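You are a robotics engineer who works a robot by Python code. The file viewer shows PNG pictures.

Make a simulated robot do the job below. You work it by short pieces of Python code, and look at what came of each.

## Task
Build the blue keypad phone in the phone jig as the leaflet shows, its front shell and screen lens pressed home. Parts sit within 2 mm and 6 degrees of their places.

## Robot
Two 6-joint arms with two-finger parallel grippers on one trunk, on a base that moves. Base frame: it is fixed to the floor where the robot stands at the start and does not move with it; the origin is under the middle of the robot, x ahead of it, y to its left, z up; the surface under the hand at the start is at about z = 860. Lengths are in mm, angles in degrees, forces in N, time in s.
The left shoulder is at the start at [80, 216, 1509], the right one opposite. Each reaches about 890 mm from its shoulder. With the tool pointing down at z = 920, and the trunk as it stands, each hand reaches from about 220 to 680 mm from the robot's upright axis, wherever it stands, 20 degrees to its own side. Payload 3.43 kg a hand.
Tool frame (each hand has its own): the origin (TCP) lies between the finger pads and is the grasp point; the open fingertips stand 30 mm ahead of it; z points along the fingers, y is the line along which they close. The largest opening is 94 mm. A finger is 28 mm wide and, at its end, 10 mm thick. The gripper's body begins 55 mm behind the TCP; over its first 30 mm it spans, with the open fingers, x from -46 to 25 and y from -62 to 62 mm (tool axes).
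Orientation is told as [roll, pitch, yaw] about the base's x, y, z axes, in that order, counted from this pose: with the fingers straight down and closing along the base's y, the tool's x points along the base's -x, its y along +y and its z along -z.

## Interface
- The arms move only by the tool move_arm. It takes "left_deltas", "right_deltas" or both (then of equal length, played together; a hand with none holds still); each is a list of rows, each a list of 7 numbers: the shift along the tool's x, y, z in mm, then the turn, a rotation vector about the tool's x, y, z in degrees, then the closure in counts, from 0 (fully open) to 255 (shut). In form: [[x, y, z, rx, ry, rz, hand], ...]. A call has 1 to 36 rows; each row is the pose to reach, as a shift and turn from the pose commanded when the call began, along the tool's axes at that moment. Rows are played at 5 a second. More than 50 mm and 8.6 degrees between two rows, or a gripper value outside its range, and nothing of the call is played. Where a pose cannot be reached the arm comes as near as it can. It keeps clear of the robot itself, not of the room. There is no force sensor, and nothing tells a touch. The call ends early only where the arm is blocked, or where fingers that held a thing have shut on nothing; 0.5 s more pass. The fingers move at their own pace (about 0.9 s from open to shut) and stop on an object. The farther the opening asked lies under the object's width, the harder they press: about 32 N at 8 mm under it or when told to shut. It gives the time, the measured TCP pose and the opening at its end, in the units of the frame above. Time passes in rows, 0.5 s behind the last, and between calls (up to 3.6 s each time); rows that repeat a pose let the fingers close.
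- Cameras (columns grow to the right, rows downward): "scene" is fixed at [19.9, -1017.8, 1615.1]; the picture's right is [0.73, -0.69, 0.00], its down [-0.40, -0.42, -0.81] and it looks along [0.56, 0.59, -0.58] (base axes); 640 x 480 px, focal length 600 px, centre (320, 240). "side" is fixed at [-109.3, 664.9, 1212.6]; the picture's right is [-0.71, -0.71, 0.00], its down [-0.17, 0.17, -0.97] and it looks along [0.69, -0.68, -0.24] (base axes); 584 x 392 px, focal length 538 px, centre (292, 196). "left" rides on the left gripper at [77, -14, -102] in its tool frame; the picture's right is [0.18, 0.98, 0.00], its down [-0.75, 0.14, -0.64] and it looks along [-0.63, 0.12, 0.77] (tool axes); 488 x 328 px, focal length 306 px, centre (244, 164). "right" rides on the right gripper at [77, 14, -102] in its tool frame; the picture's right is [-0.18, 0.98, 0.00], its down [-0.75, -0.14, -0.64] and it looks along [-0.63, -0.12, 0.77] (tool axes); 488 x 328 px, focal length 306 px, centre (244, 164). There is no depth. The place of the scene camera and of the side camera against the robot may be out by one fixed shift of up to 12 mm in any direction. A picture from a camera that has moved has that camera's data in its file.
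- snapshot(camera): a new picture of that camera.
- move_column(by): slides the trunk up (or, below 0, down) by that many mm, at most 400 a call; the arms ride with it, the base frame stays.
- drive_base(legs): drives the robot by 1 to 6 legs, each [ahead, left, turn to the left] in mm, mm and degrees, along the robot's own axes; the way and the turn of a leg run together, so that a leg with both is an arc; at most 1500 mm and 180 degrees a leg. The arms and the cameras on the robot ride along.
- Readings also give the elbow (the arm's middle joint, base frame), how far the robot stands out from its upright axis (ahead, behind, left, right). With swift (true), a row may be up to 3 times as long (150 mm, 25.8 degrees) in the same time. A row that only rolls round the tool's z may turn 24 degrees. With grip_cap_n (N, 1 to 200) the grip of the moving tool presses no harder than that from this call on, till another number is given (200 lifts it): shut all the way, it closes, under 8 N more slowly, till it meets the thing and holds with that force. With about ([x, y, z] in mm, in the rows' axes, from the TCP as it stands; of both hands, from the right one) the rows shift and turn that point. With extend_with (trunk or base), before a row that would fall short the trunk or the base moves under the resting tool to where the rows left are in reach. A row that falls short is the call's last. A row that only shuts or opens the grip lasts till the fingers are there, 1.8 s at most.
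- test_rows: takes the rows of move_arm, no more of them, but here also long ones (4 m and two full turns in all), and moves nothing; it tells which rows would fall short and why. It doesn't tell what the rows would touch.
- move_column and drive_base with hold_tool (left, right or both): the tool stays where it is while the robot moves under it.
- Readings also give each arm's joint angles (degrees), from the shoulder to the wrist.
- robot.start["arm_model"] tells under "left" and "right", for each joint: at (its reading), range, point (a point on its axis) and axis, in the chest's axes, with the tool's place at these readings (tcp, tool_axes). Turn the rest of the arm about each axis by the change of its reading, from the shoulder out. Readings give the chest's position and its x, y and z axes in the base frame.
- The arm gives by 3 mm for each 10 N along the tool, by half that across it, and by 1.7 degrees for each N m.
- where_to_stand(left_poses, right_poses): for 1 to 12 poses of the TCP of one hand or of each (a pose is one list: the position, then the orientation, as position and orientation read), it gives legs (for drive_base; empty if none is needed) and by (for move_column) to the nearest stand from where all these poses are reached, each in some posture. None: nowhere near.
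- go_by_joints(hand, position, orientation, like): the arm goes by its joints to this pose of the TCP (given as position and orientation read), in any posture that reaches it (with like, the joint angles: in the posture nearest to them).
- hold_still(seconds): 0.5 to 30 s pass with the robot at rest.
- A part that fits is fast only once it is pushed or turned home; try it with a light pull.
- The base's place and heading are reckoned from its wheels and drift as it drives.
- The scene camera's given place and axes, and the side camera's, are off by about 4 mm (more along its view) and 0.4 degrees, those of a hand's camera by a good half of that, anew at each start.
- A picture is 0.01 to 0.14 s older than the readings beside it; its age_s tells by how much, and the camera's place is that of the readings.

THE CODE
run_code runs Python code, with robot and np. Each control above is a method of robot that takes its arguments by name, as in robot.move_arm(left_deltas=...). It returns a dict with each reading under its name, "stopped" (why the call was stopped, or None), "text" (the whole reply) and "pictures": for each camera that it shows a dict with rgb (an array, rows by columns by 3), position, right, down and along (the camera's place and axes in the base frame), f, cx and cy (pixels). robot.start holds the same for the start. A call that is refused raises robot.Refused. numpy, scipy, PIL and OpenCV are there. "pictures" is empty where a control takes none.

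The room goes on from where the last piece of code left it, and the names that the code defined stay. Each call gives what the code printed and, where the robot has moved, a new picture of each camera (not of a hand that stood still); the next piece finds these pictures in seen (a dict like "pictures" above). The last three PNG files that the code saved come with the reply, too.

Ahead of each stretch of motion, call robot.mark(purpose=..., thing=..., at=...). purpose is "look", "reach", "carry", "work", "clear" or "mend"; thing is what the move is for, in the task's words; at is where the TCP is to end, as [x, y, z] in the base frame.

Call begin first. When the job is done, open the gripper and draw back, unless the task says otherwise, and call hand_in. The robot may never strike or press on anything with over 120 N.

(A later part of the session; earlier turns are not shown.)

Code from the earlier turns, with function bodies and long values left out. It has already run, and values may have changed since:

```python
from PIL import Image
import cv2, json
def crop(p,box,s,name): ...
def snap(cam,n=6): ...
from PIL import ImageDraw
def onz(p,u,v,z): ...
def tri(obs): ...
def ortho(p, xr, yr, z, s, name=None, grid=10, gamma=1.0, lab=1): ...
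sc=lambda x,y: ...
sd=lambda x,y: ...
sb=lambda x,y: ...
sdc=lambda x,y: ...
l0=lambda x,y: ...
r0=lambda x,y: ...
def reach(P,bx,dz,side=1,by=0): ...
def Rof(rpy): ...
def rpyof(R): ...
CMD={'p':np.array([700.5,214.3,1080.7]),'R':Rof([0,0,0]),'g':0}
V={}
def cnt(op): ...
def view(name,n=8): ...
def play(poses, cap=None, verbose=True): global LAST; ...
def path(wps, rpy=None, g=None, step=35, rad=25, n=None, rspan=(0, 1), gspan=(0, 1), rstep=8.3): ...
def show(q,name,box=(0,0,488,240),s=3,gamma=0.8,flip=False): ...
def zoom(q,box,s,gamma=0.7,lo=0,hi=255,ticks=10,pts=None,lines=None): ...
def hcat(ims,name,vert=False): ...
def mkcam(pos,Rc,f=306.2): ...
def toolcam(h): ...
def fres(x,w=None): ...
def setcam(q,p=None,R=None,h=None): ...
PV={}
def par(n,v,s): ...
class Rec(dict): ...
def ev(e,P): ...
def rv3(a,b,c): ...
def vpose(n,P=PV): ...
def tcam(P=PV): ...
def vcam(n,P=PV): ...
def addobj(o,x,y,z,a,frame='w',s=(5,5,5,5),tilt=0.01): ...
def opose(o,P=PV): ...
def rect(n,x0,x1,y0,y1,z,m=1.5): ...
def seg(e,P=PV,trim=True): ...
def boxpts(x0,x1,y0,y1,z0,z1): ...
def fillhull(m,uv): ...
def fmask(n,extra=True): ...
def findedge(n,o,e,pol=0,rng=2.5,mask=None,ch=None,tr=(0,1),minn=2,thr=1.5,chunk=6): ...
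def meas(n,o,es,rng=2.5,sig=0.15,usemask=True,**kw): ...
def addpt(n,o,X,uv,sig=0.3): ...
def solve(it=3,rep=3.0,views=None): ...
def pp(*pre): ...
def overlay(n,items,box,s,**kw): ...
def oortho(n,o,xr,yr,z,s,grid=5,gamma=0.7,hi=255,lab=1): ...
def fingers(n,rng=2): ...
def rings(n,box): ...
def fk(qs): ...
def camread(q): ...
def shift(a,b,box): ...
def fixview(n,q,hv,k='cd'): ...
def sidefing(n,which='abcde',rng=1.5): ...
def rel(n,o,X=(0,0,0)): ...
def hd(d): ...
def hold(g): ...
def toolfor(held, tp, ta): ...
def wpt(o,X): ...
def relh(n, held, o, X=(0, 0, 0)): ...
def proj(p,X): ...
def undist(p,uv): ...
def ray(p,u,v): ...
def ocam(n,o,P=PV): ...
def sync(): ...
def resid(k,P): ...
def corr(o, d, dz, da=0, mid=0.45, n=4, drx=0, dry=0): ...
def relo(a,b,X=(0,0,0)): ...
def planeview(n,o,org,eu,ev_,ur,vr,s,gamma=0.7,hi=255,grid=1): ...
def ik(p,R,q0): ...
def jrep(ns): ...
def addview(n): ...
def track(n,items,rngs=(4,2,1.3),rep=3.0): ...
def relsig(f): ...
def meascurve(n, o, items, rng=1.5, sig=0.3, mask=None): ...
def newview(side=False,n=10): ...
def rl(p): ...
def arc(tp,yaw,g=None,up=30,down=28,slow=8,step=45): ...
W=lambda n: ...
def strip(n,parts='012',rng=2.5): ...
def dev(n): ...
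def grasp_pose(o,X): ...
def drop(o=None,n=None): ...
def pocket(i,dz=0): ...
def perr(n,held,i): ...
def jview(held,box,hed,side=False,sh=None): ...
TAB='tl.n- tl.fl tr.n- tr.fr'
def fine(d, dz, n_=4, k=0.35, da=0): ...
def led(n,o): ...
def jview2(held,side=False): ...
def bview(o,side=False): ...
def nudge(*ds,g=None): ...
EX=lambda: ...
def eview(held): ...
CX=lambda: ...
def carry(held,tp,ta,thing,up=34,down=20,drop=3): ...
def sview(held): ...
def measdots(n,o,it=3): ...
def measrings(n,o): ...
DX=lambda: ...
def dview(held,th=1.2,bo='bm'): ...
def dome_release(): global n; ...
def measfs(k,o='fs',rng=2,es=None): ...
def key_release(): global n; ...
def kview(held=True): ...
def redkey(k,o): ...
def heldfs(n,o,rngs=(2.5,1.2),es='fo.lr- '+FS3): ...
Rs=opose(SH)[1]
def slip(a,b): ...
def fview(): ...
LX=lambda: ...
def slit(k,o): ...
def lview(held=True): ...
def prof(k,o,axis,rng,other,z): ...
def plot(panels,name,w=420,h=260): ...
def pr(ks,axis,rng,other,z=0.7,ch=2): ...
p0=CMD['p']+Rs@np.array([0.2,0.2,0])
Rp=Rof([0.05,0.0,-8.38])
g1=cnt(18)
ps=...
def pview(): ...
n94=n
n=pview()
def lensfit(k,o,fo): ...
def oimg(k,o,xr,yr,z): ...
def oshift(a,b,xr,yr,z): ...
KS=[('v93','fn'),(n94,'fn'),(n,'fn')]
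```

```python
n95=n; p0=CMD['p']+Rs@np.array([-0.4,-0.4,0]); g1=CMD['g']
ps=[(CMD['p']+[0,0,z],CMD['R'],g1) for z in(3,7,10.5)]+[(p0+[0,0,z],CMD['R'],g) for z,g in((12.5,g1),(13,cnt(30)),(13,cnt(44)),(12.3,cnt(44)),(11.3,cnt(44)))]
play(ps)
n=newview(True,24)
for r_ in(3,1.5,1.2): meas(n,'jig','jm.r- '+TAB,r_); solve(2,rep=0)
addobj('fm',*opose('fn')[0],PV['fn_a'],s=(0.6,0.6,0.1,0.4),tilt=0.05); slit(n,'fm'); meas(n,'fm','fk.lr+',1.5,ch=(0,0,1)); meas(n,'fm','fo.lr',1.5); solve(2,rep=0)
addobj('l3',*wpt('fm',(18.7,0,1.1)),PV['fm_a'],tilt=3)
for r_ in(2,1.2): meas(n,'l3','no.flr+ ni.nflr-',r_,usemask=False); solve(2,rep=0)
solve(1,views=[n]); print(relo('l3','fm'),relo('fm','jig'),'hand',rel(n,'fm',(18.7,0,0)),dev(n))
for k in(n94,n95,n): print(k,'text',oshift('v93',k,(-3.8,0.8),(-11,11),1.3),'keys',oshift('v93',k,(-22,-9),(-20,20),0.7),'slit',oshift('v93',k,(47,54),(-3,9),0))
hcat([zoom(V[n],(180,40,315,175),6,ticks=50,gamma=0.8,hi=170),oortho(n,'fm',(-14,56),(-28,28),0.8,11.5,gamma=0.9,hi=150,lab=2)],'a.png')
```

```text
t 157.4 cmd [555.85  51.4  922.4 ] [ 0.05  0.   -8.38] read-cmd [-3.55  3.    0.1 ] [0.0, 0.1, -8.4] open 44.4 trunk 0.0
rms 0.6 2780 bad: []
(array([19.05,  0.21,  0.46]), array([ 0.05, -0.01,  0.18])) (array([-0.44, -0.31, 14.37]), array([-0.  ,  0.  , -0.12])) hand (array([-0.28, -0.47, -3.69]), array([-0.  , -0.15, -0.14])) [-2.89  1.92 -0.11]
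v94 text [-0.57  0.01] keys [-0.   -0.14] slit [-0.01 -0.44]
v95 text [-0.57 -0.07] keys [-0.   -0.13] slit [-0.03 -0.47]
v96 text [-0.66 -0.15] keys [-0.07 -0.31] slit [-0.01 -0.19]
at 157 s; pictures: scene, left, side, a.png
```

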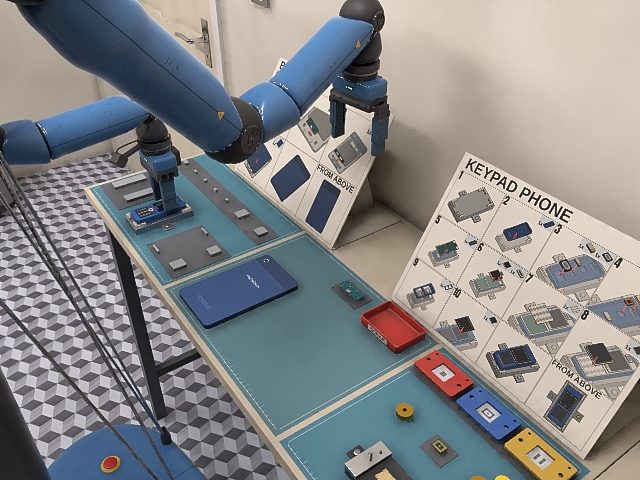

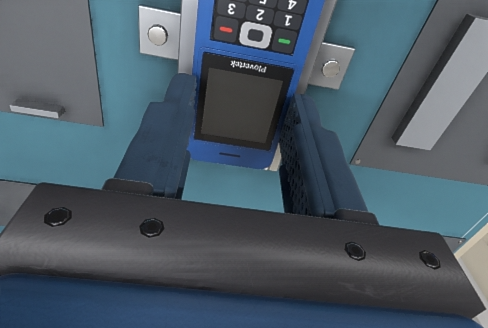

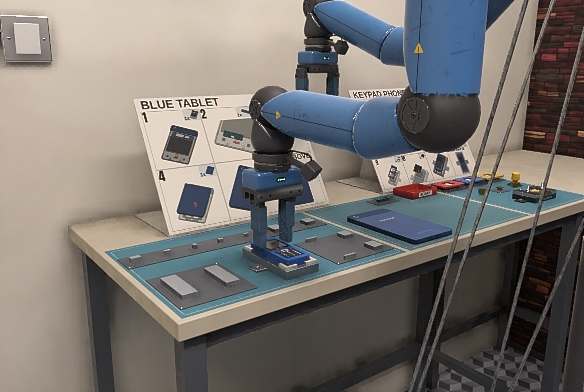

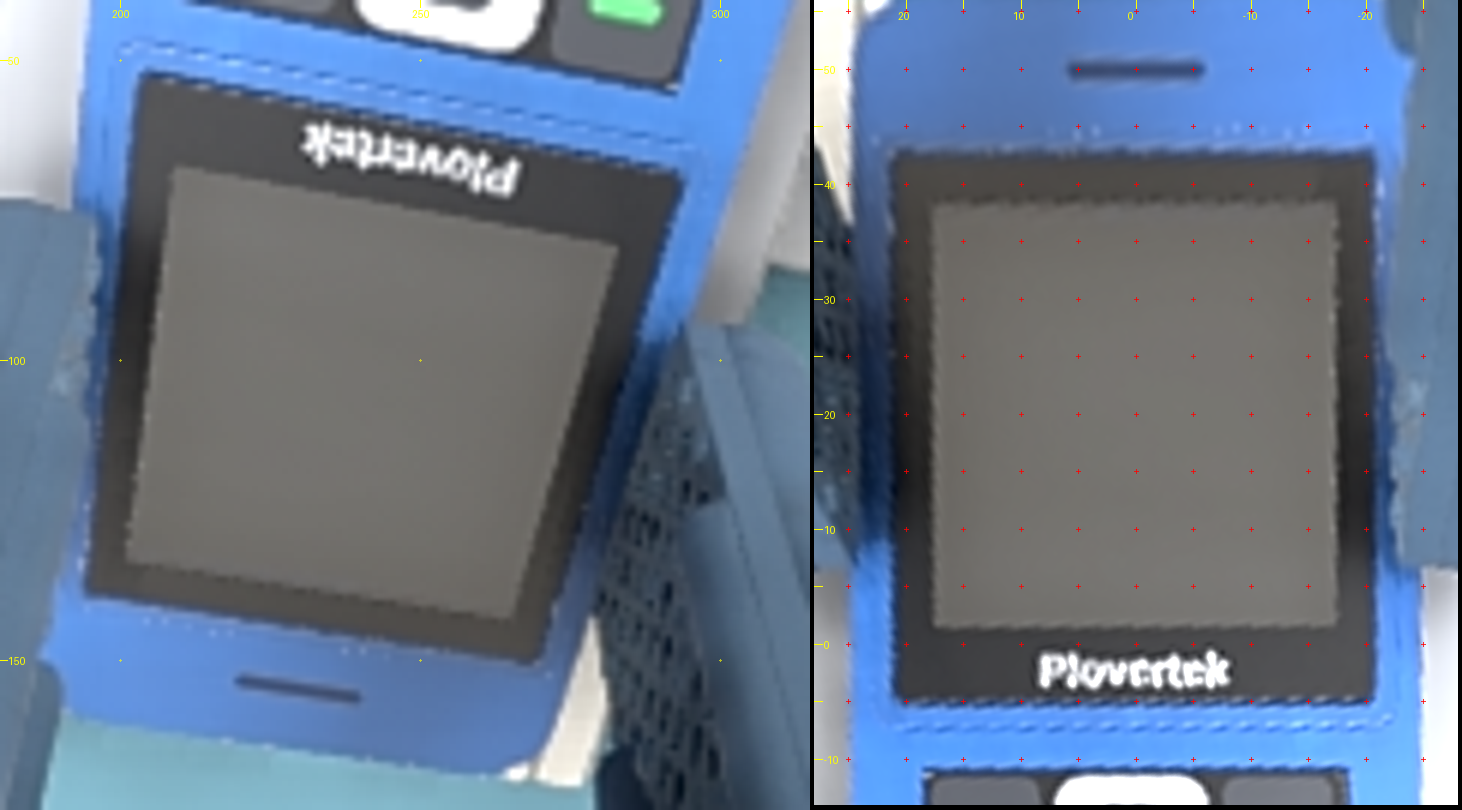

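```python
import inspect
from PIL import Image
r=robot.snapshot(camera='left')
im=r['pictures']['left']['rgb']
Image.fromarray(im).resize((488*3,328*3),Image.BICUBIC).save('/tmp/cur_left.png')
r=robot.snapshot(camera='side')
Image.fromarray(r['pictures']['side']['rgb']).resize((584*2,392*2),Image.BICUBIC).save('/tmp/cur_side.png')
r=robot.snapshot(camera='scene')
Image.fromarray(r['pictures']['scene']['rgb']).resize((640*2,480*2),Image.BICUBIC).save('/tmp/cur_scene.png')
print(CMD)
```

```text
{'p': array([555.85,  51.4 , 922.4 ]), 'R': array([[-0.99,  0.15,  0.  ],
       [ 0.15,  0.99,  0.  ],
       [ 0.  ,  0.  , -1.  ]]), 'g': 135.63829787234042, 'prev': (array([556.31,  51.74, 911.1 ]), array([[-0.99,  0.15,  0.  ],
       [ 0.15,  0.99,  0.  ],
       [ 0.  ,  0.  , -1.  ]]))}
at 157 s; pictures: cur_left.png, cur_side.png, cur_scene.png
```

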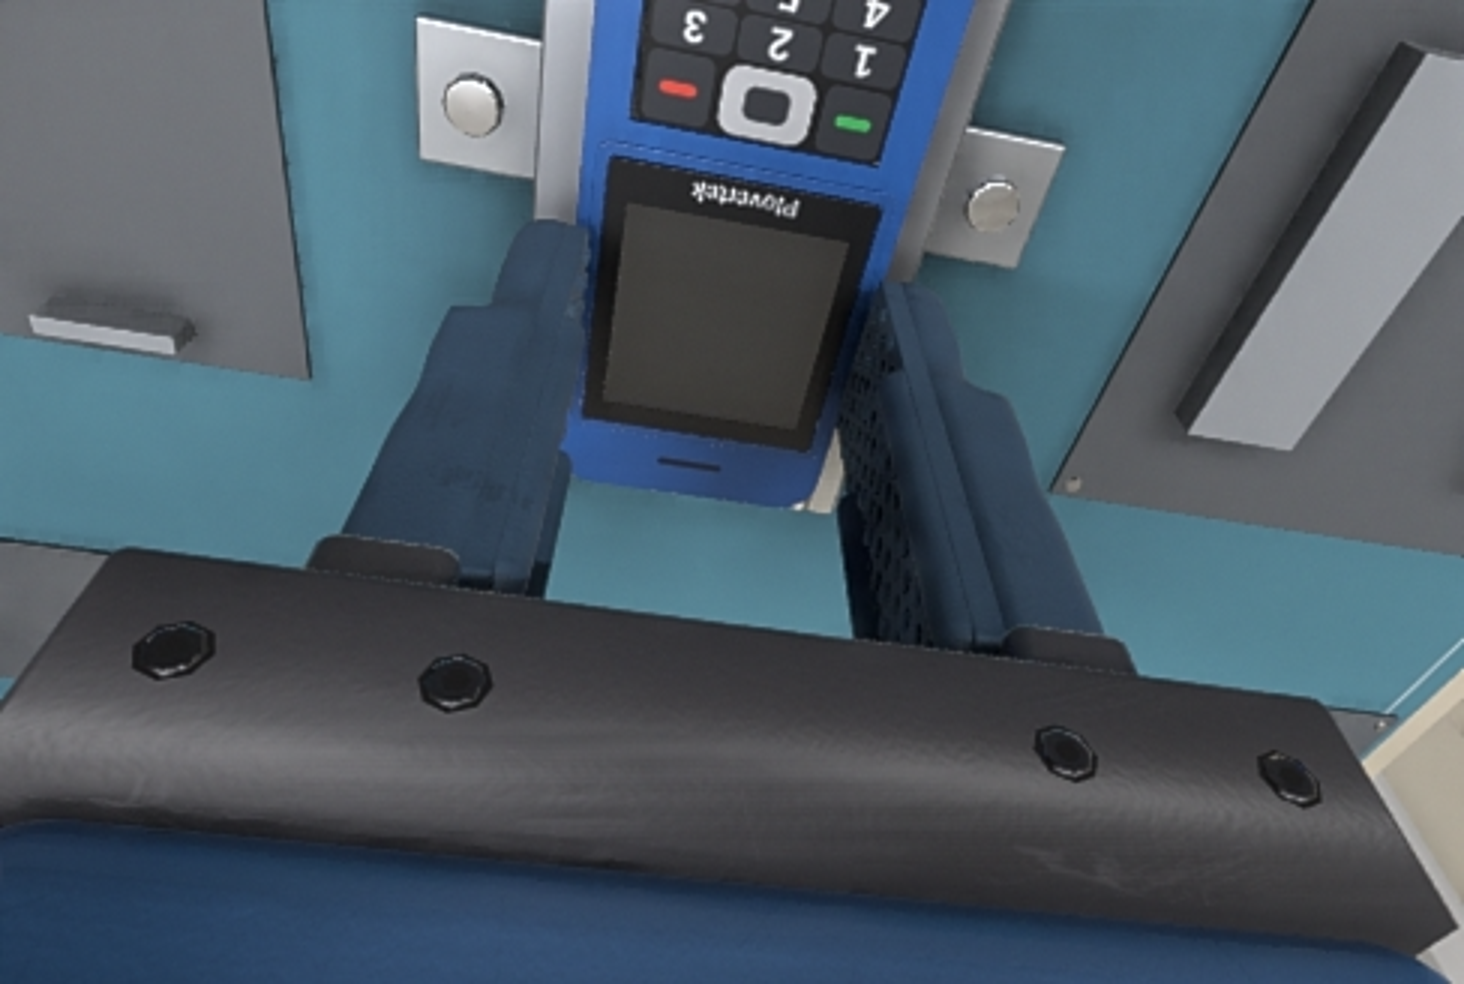

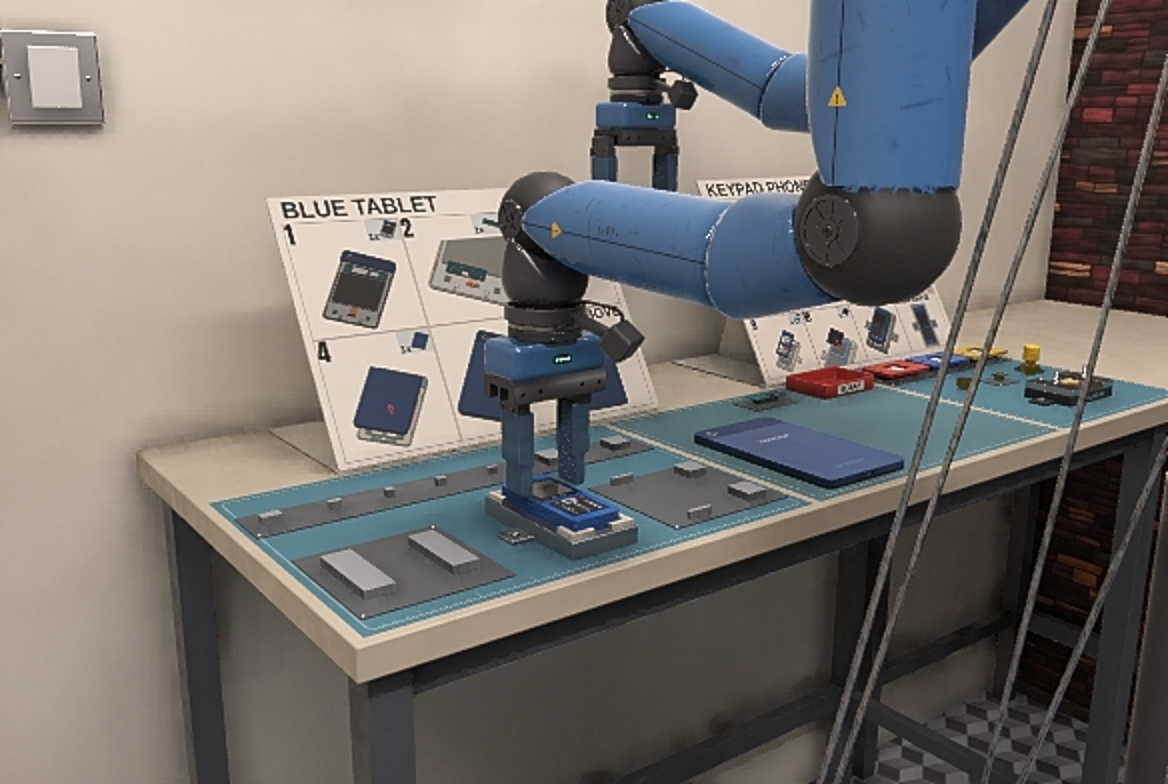

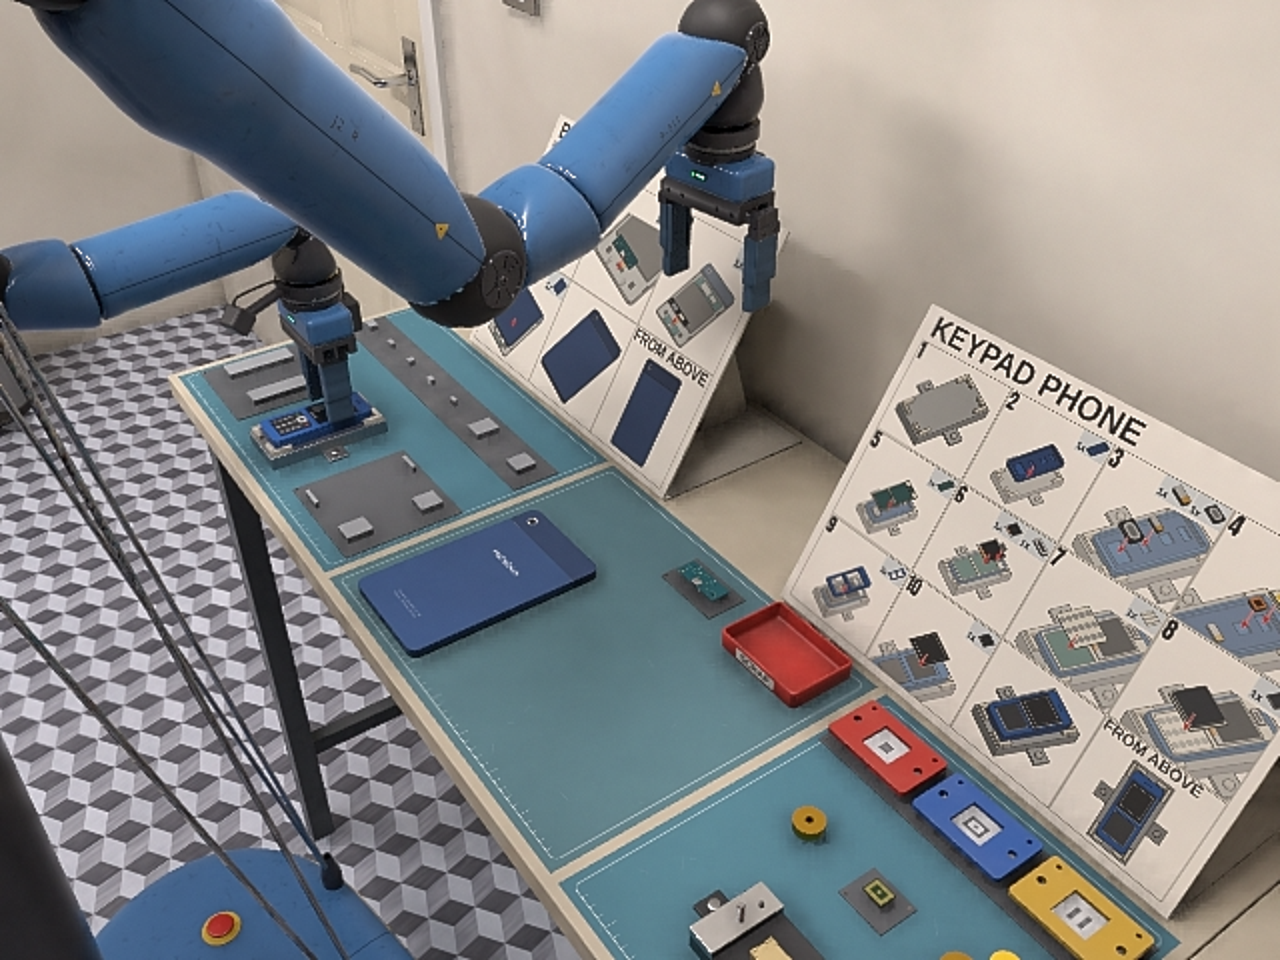

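```python
tgt=CMD['p']+Rs@np.array([0,-0.45,-2.7])
robot.mark(purpose="work",thing="screen lens (light pull check)",at=[float(x) for x in tgt+[-2.7,2.0,-0.5]])
R_=CMD['R'].copy()
r=play(nudge([0,-0.45,-1.6],[0,-0.45,-2.7])+[(tgt,R_,CMD['g']),(tgt,R_,cnt(36))],cap=4)
n=pview(); print(n)
r=robot.snapshot(camera='left')
Image.fromarray(r['pictures']['left']['rgb'][0:200,140:350]).resize((210*6,200*6),Image.BICUBIC).save('/tmp/cur_left.png')
```

```text
t 158.8 cmd [555.79  50.95 919.7 ] [ 0.05  0.   -8.38] read-cmd [-2.79  1.55  1.1 ] [0.1, 0.0, -8.4] open 41.3 trunk 0.0
rms 0.6 2791 bad: []
v97 fn top in hand (array([-0.42,  0.28, -1.33]), array([ 0.02, -0.15, -0.07])) [-2.69  1.94  0.21]
v97
at 159 s; pictures: scene, side, cur_left.png
```

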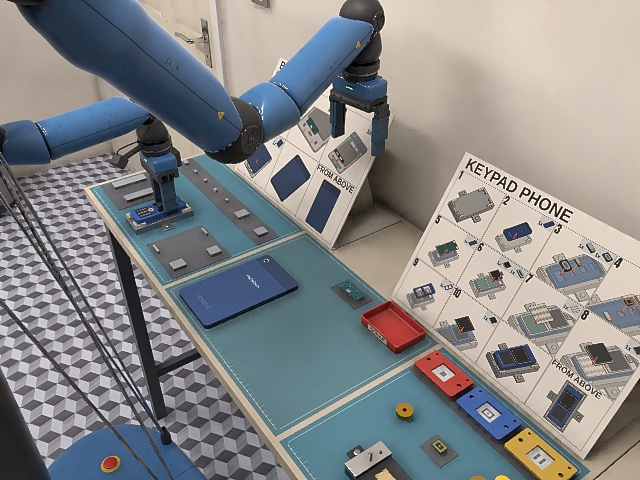

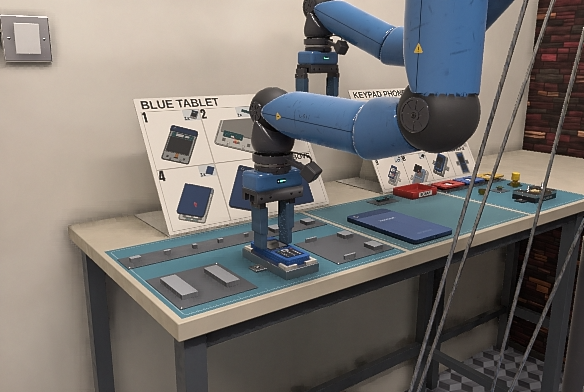

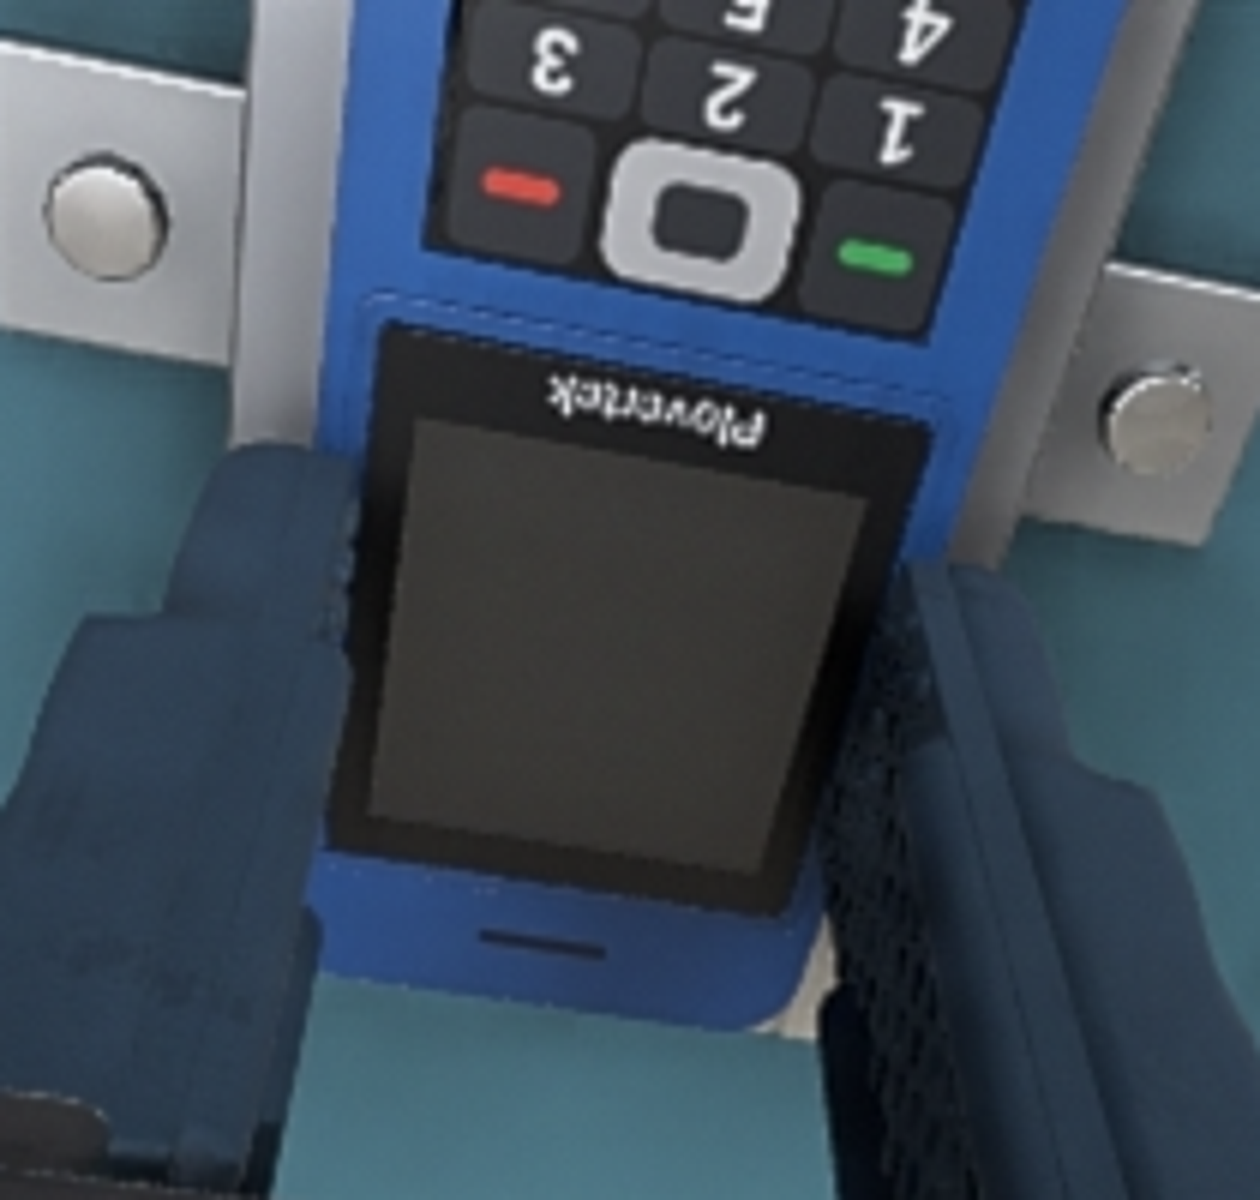

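```python
print(r.get('left_opening'))
tgt=CMD['p']+np.array([0,0,2.5])
robot.mark(purpose="work",thing="screen lens (light pull check)",at=[float(x) for x in tgt+[-2.7,2.0,-0.5]])
r=play(nudge([0,0,0.8],[0,0,1.7],[0,0,2.5]))
n=newview(True); print(n)
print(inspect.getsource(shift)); print(type(V[n]), V[n].keys() if hasattr(V[n],'keys') else '')
r=robot.snapshot(camera='left')
Image.fromarray(r['pictures']['left']['rgb'][0:200,140:350]).resize((210*6,200*6),Image.BICUBIC).save('/tmp/cur_left.png')
```

```text
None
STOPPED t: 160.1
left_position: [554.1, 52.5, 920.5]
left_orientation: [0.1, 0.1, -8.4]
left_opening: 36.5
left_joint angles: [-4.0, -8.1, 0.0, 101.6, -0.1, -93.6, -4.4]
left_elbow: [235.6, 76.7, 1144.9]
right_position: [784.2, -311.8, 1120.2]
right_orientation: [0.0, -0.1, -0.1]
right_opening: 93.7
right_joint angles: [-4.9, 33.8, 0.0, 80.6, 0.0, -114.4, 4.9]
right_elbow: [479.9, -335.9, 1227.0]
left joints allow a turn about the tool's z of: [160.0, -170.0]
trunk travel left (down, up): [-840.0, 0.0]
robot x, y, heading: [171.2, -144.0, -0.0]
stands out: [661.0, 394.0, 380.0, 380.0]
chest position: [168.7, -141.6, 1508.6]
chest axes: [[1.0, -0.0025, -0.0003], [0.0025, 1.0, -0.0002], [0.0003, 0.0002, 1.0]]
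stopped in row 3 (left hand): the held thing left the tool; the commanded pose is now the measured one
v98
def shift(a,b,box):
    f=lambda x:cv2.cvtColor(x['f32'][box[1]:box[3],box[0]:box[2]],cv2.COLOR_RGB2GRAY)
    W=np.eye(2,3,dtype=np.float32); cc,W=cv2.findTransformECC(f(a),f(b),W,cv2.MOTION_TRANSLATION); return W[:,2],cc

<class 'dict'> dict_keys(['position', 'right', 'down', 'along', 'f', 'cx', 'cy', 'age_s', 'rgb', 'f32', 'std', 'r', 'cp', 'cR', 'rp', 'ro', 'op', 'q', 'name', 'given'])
at 160 s; pictures: scene, left, side, cur_left.png
```

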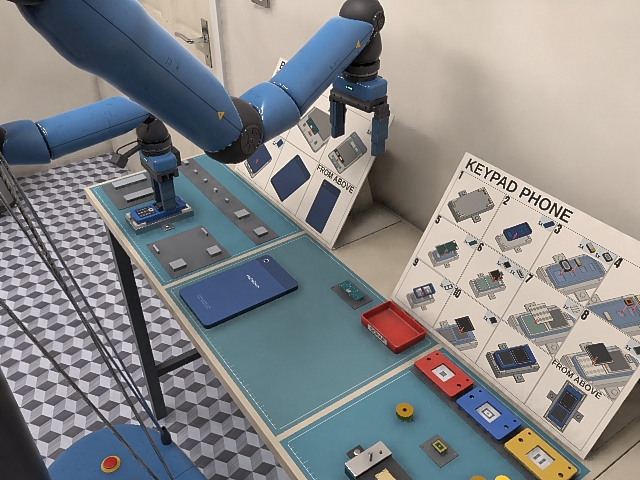

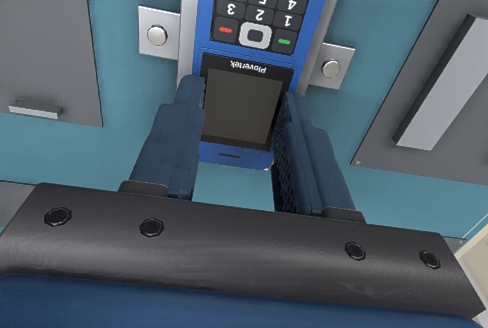

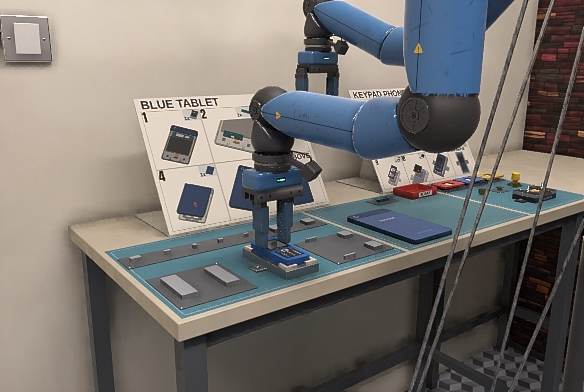

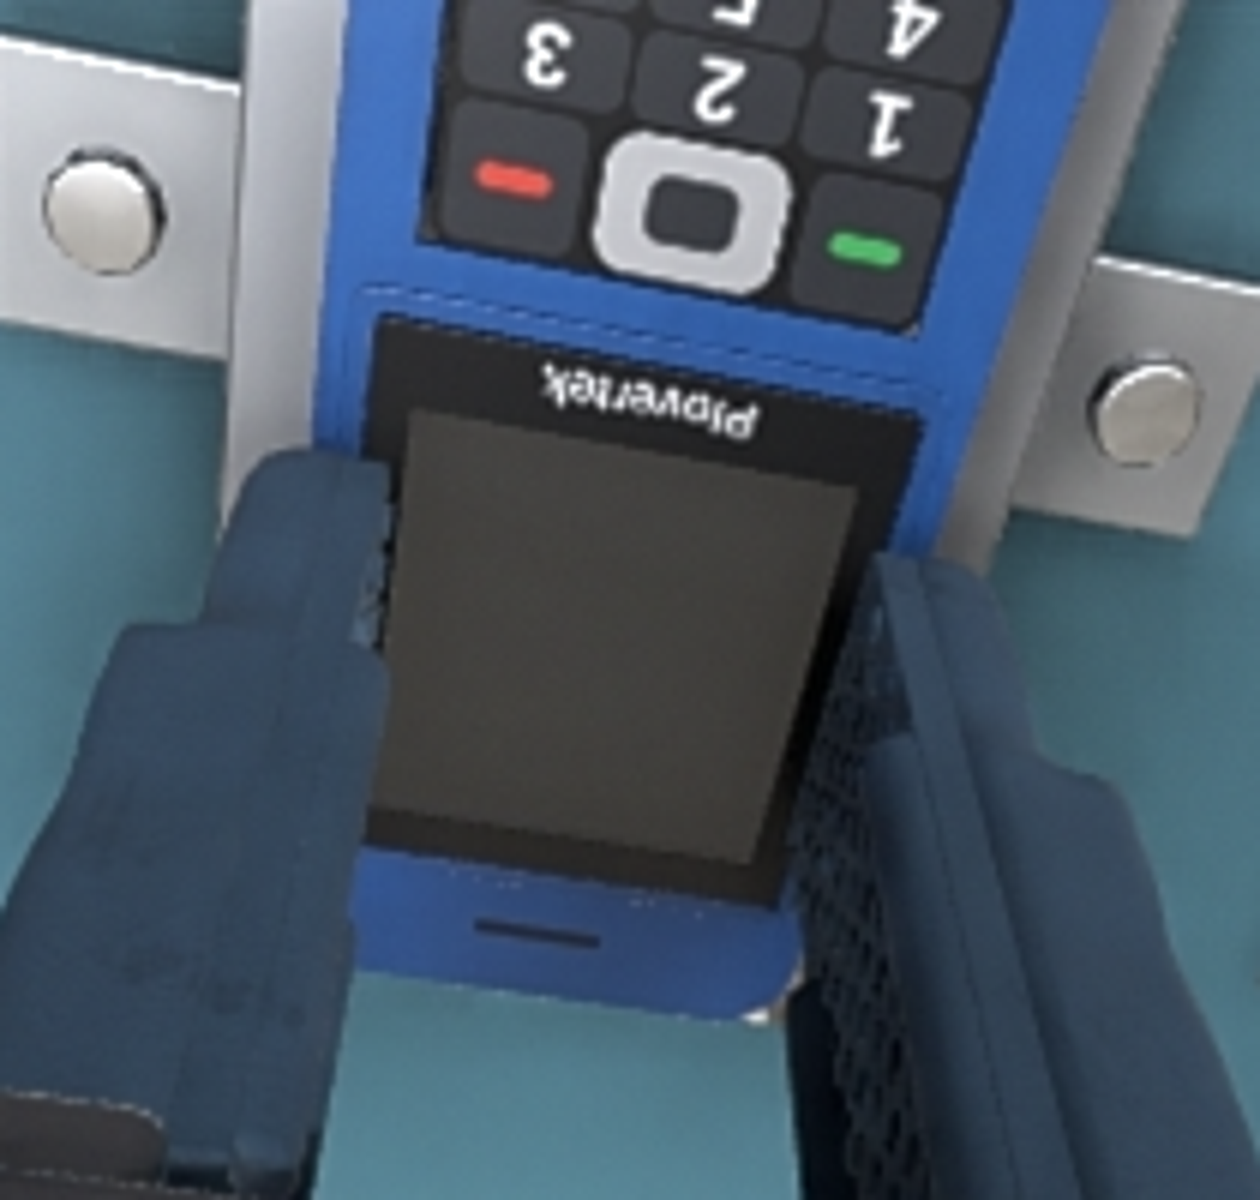

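```python
n='v98'
for r_ in(3,1.5,1.2): meas(n,'jig','jm.r- '+TAB,r_); solve(2,rep=0)
meas(n,'kp3','qn.nlr-',1.5); redkey(n,'kp3'); solve(2,views=[n]); print(n,rel(n,'fn',(18.7,0,0)),dev(n))
ims=[]
for v in('v96','v97','v98'):
    a=oimg(v,'fn',(-32,58),(-28,28),1.0); ims.append(a)
A=np.hstack(ims); A=(A-A.min())/(A.max()-A.min())
Image.fromarray((255*A**0.6).astype(np.uint8)).save('/tmp/cmp.png')
for a,b in(('v96','v97'),('v97','v98'),('v96','v98')):
    print(a,b,'logo',oshift(a,b,(-5,1),(-11,11),1.0),'keys',oshift(a,b,(-23,-11),(-17,17),0.5),'slot',oshift(a,b,(46,53),(-9,9),0))
```

```text
rms 0.6 2802 bad: []
v98 (array([-0.33, -0.29, -2.98]), array([-0.  , -0.2 , -0.05])) [-2.66  2.47 -0.66]
v96 v97 logo [0.08 0.05] keys [0.06 0.06] slot [0.07 0.01]
v97 v98 logo [-0.02 -0.  ] keys [ 0.02 -0.06] slot [ 0.02 -0.08]
v96 v98 logo [0.06 0.05] keys [ 0.07 -0.01] slot [ 0.1  -0.01]
at 160 s; pictures: cmp.png
```

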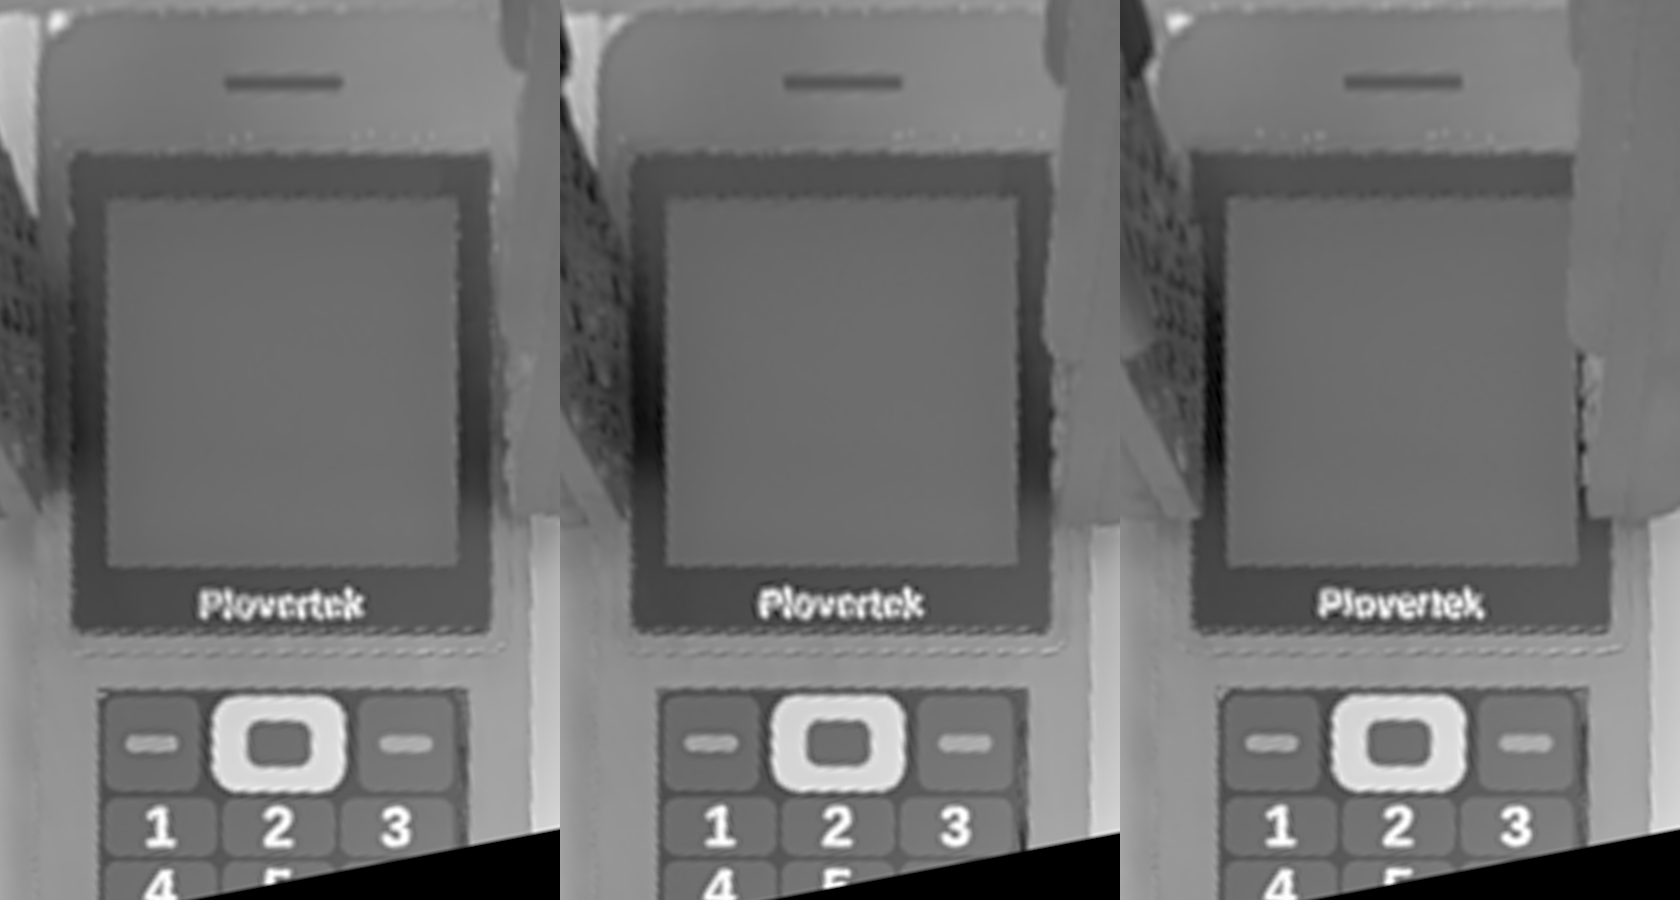

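```python
CMD['p']=np.array([554.1,52.5,920.5])
end=CMD['p']+[-10,10,92]
robot.mark(purpose="clear",thing="blue keypad phone",at=[float(x) for x in end])
r=play(path([CMD['p']+[0,0,40],end],g=0,gspan=(.3,.9),n=6),cap=200)
n=newview(True); print(n)
Image.fromarray(np.clip(V[n]['f32'],0,255).astype(np.uint8) if V[n]['f32'].max()>2 else V[n]['rgb']).resize((488*3,328*3),Image.BICUBIC).save('/tmp/cur_left.png')
a=np.mean([robot.snapshot(camera='side')['pictures']['side']['rgb'] for _ in range(6)],0).astype(np.uint8)
Image.fromarray(a[215:295,225:335]).resize((110*10,80*10),Image.BICUBIC).save('/tmp/cur_side.png')
a=np.mean([robot.snapshot(camera='scene')['pictures']['scene']['rgb'] for _ in range(6)],0).astype(np.uint8)
Image.fromarray(a[170:250,105:215]).resize((110*10,80*10),Image.BICUBIC).save('/tmp/cur_scene.png')
```

```text
t 161.7 cmd [ 544.1   62.5 1012.5] [ 0.05  0.   -8.38] read-cmd [-1.5  1.9  1.3] [0.4, 0.1, -8.4] open 93.7 trunk 0.0
v99
at 162 s; pictures: scene, left, side, cur_left.png, cur_side.png, cur_scene.png
```

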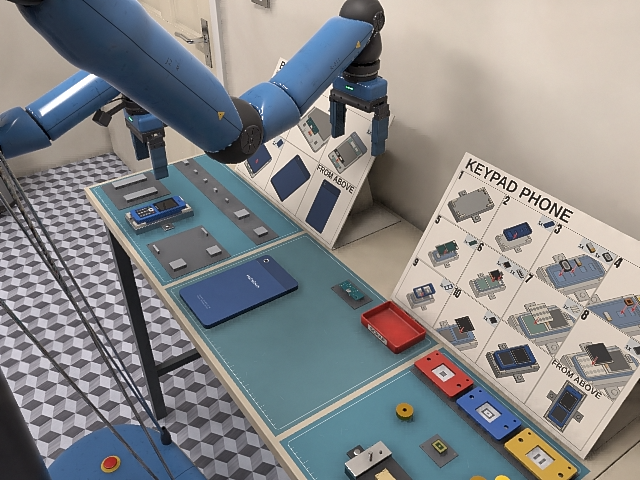

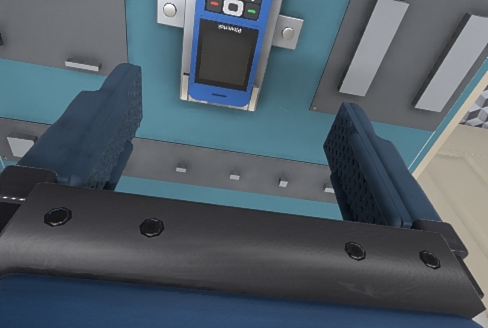

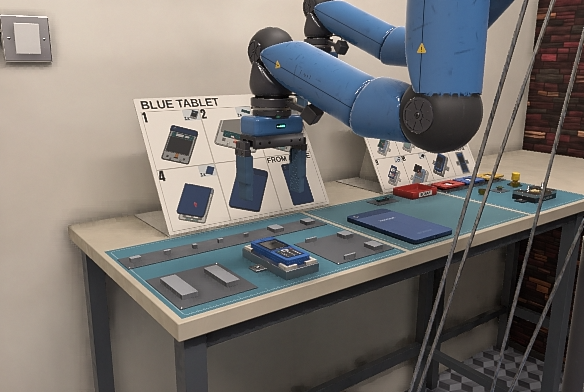

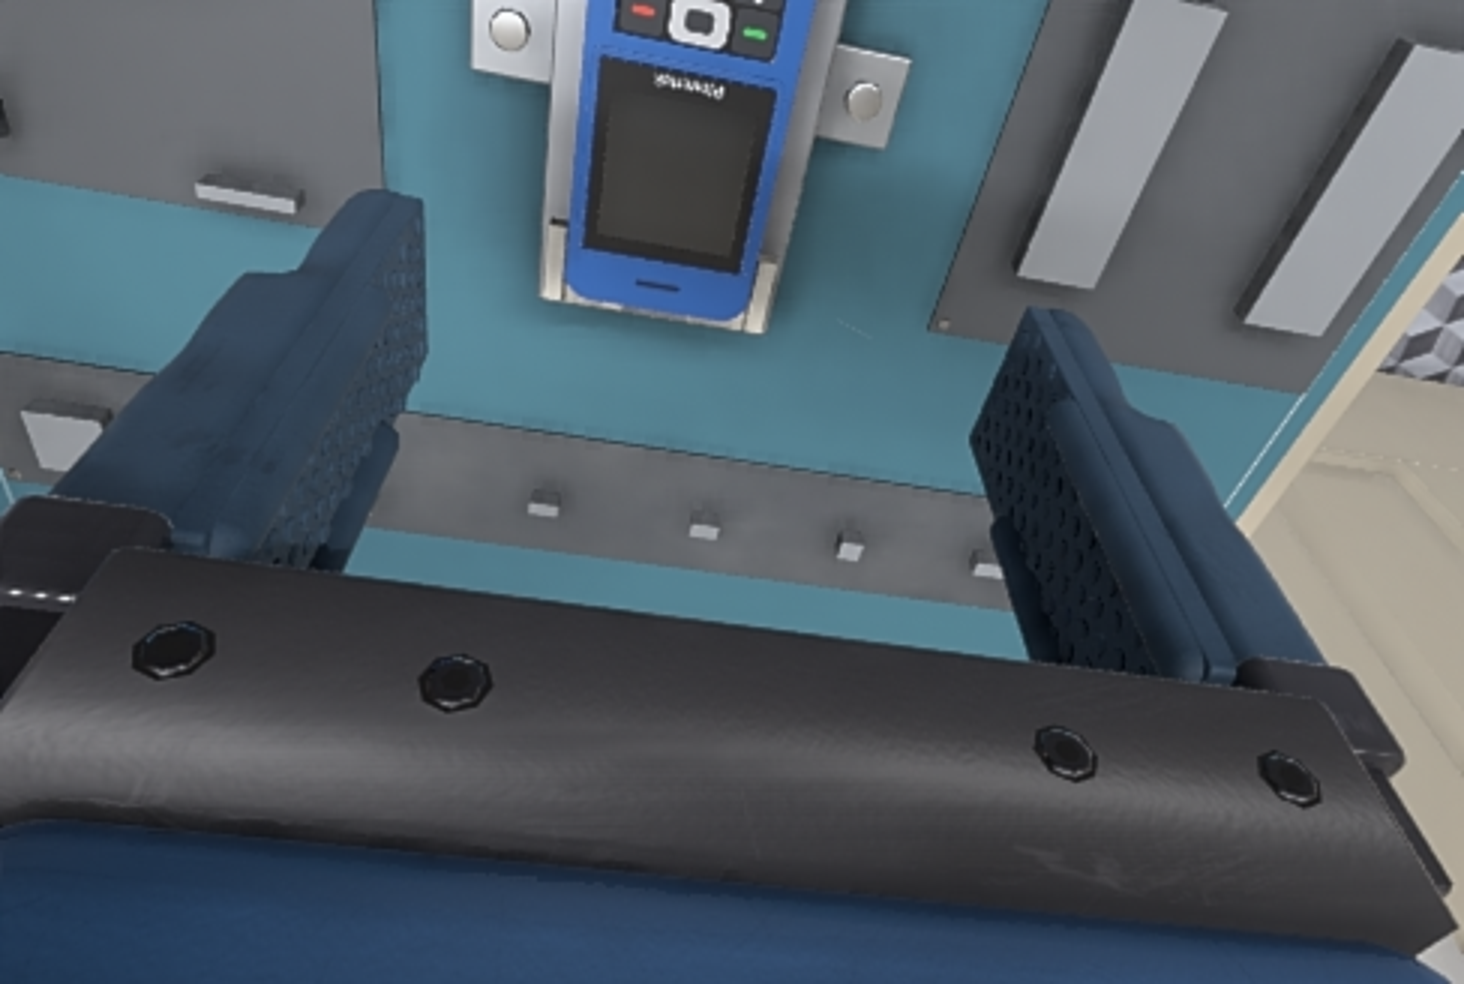

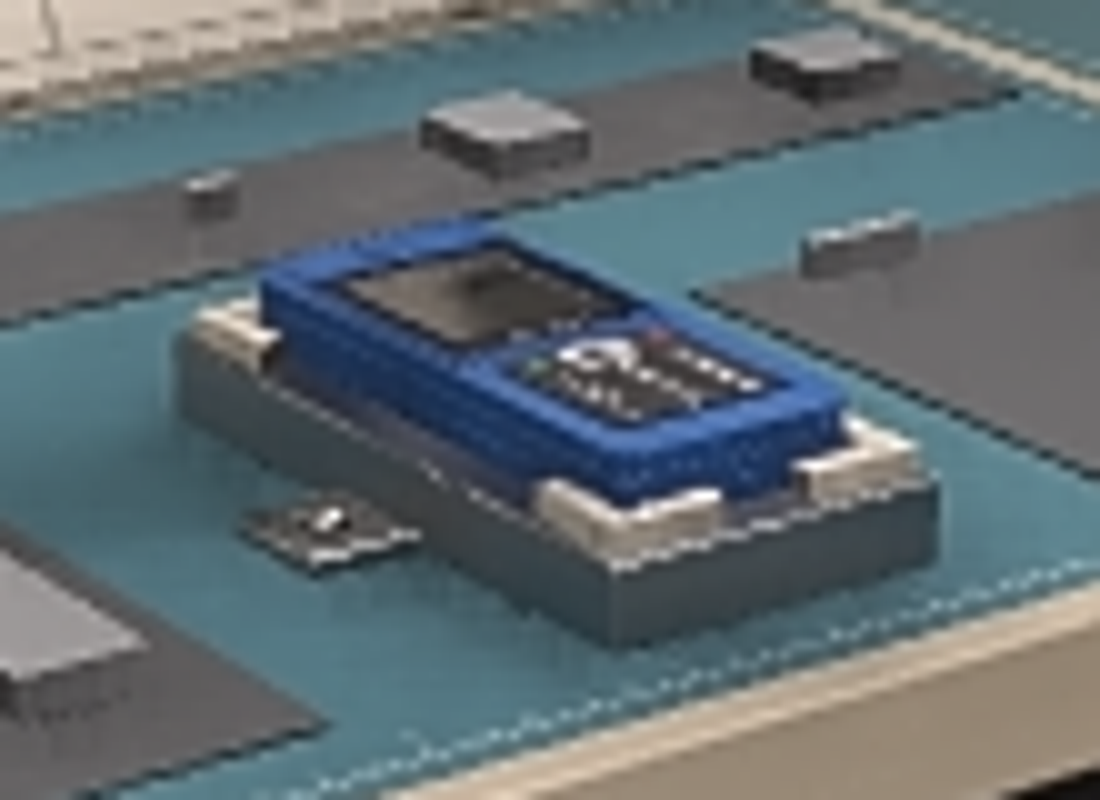

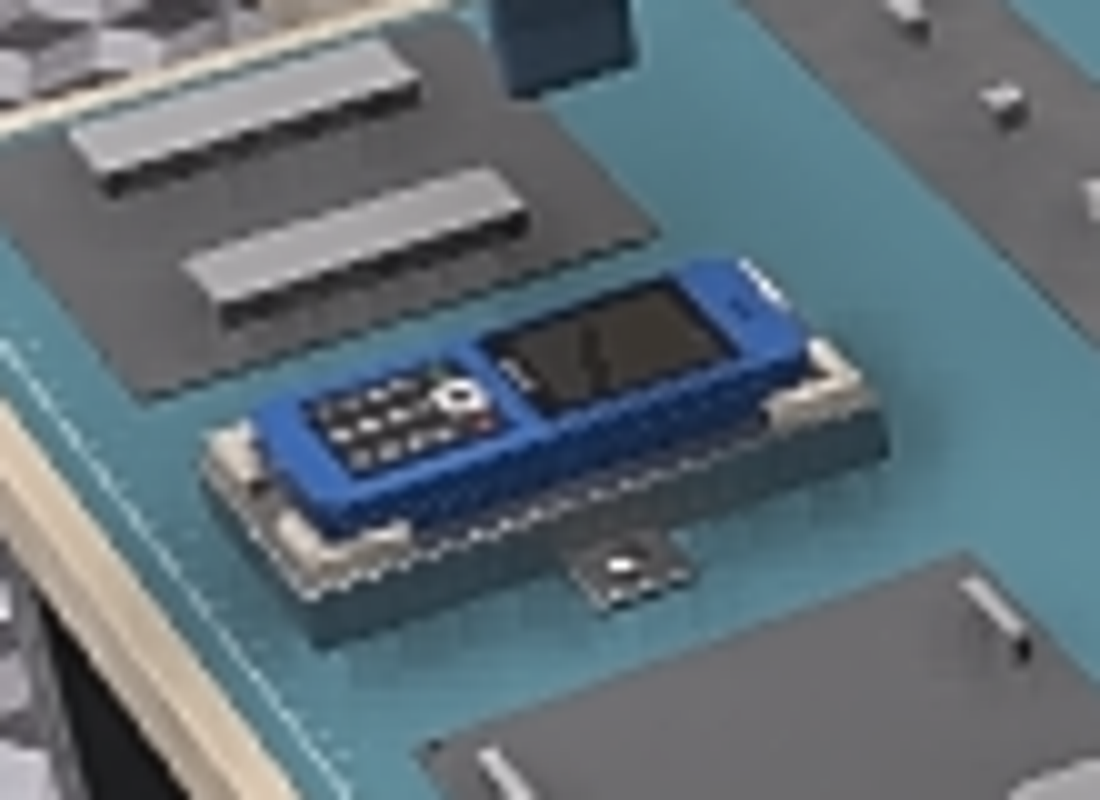

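Request:
hand_in()

```text
Handed in.
```

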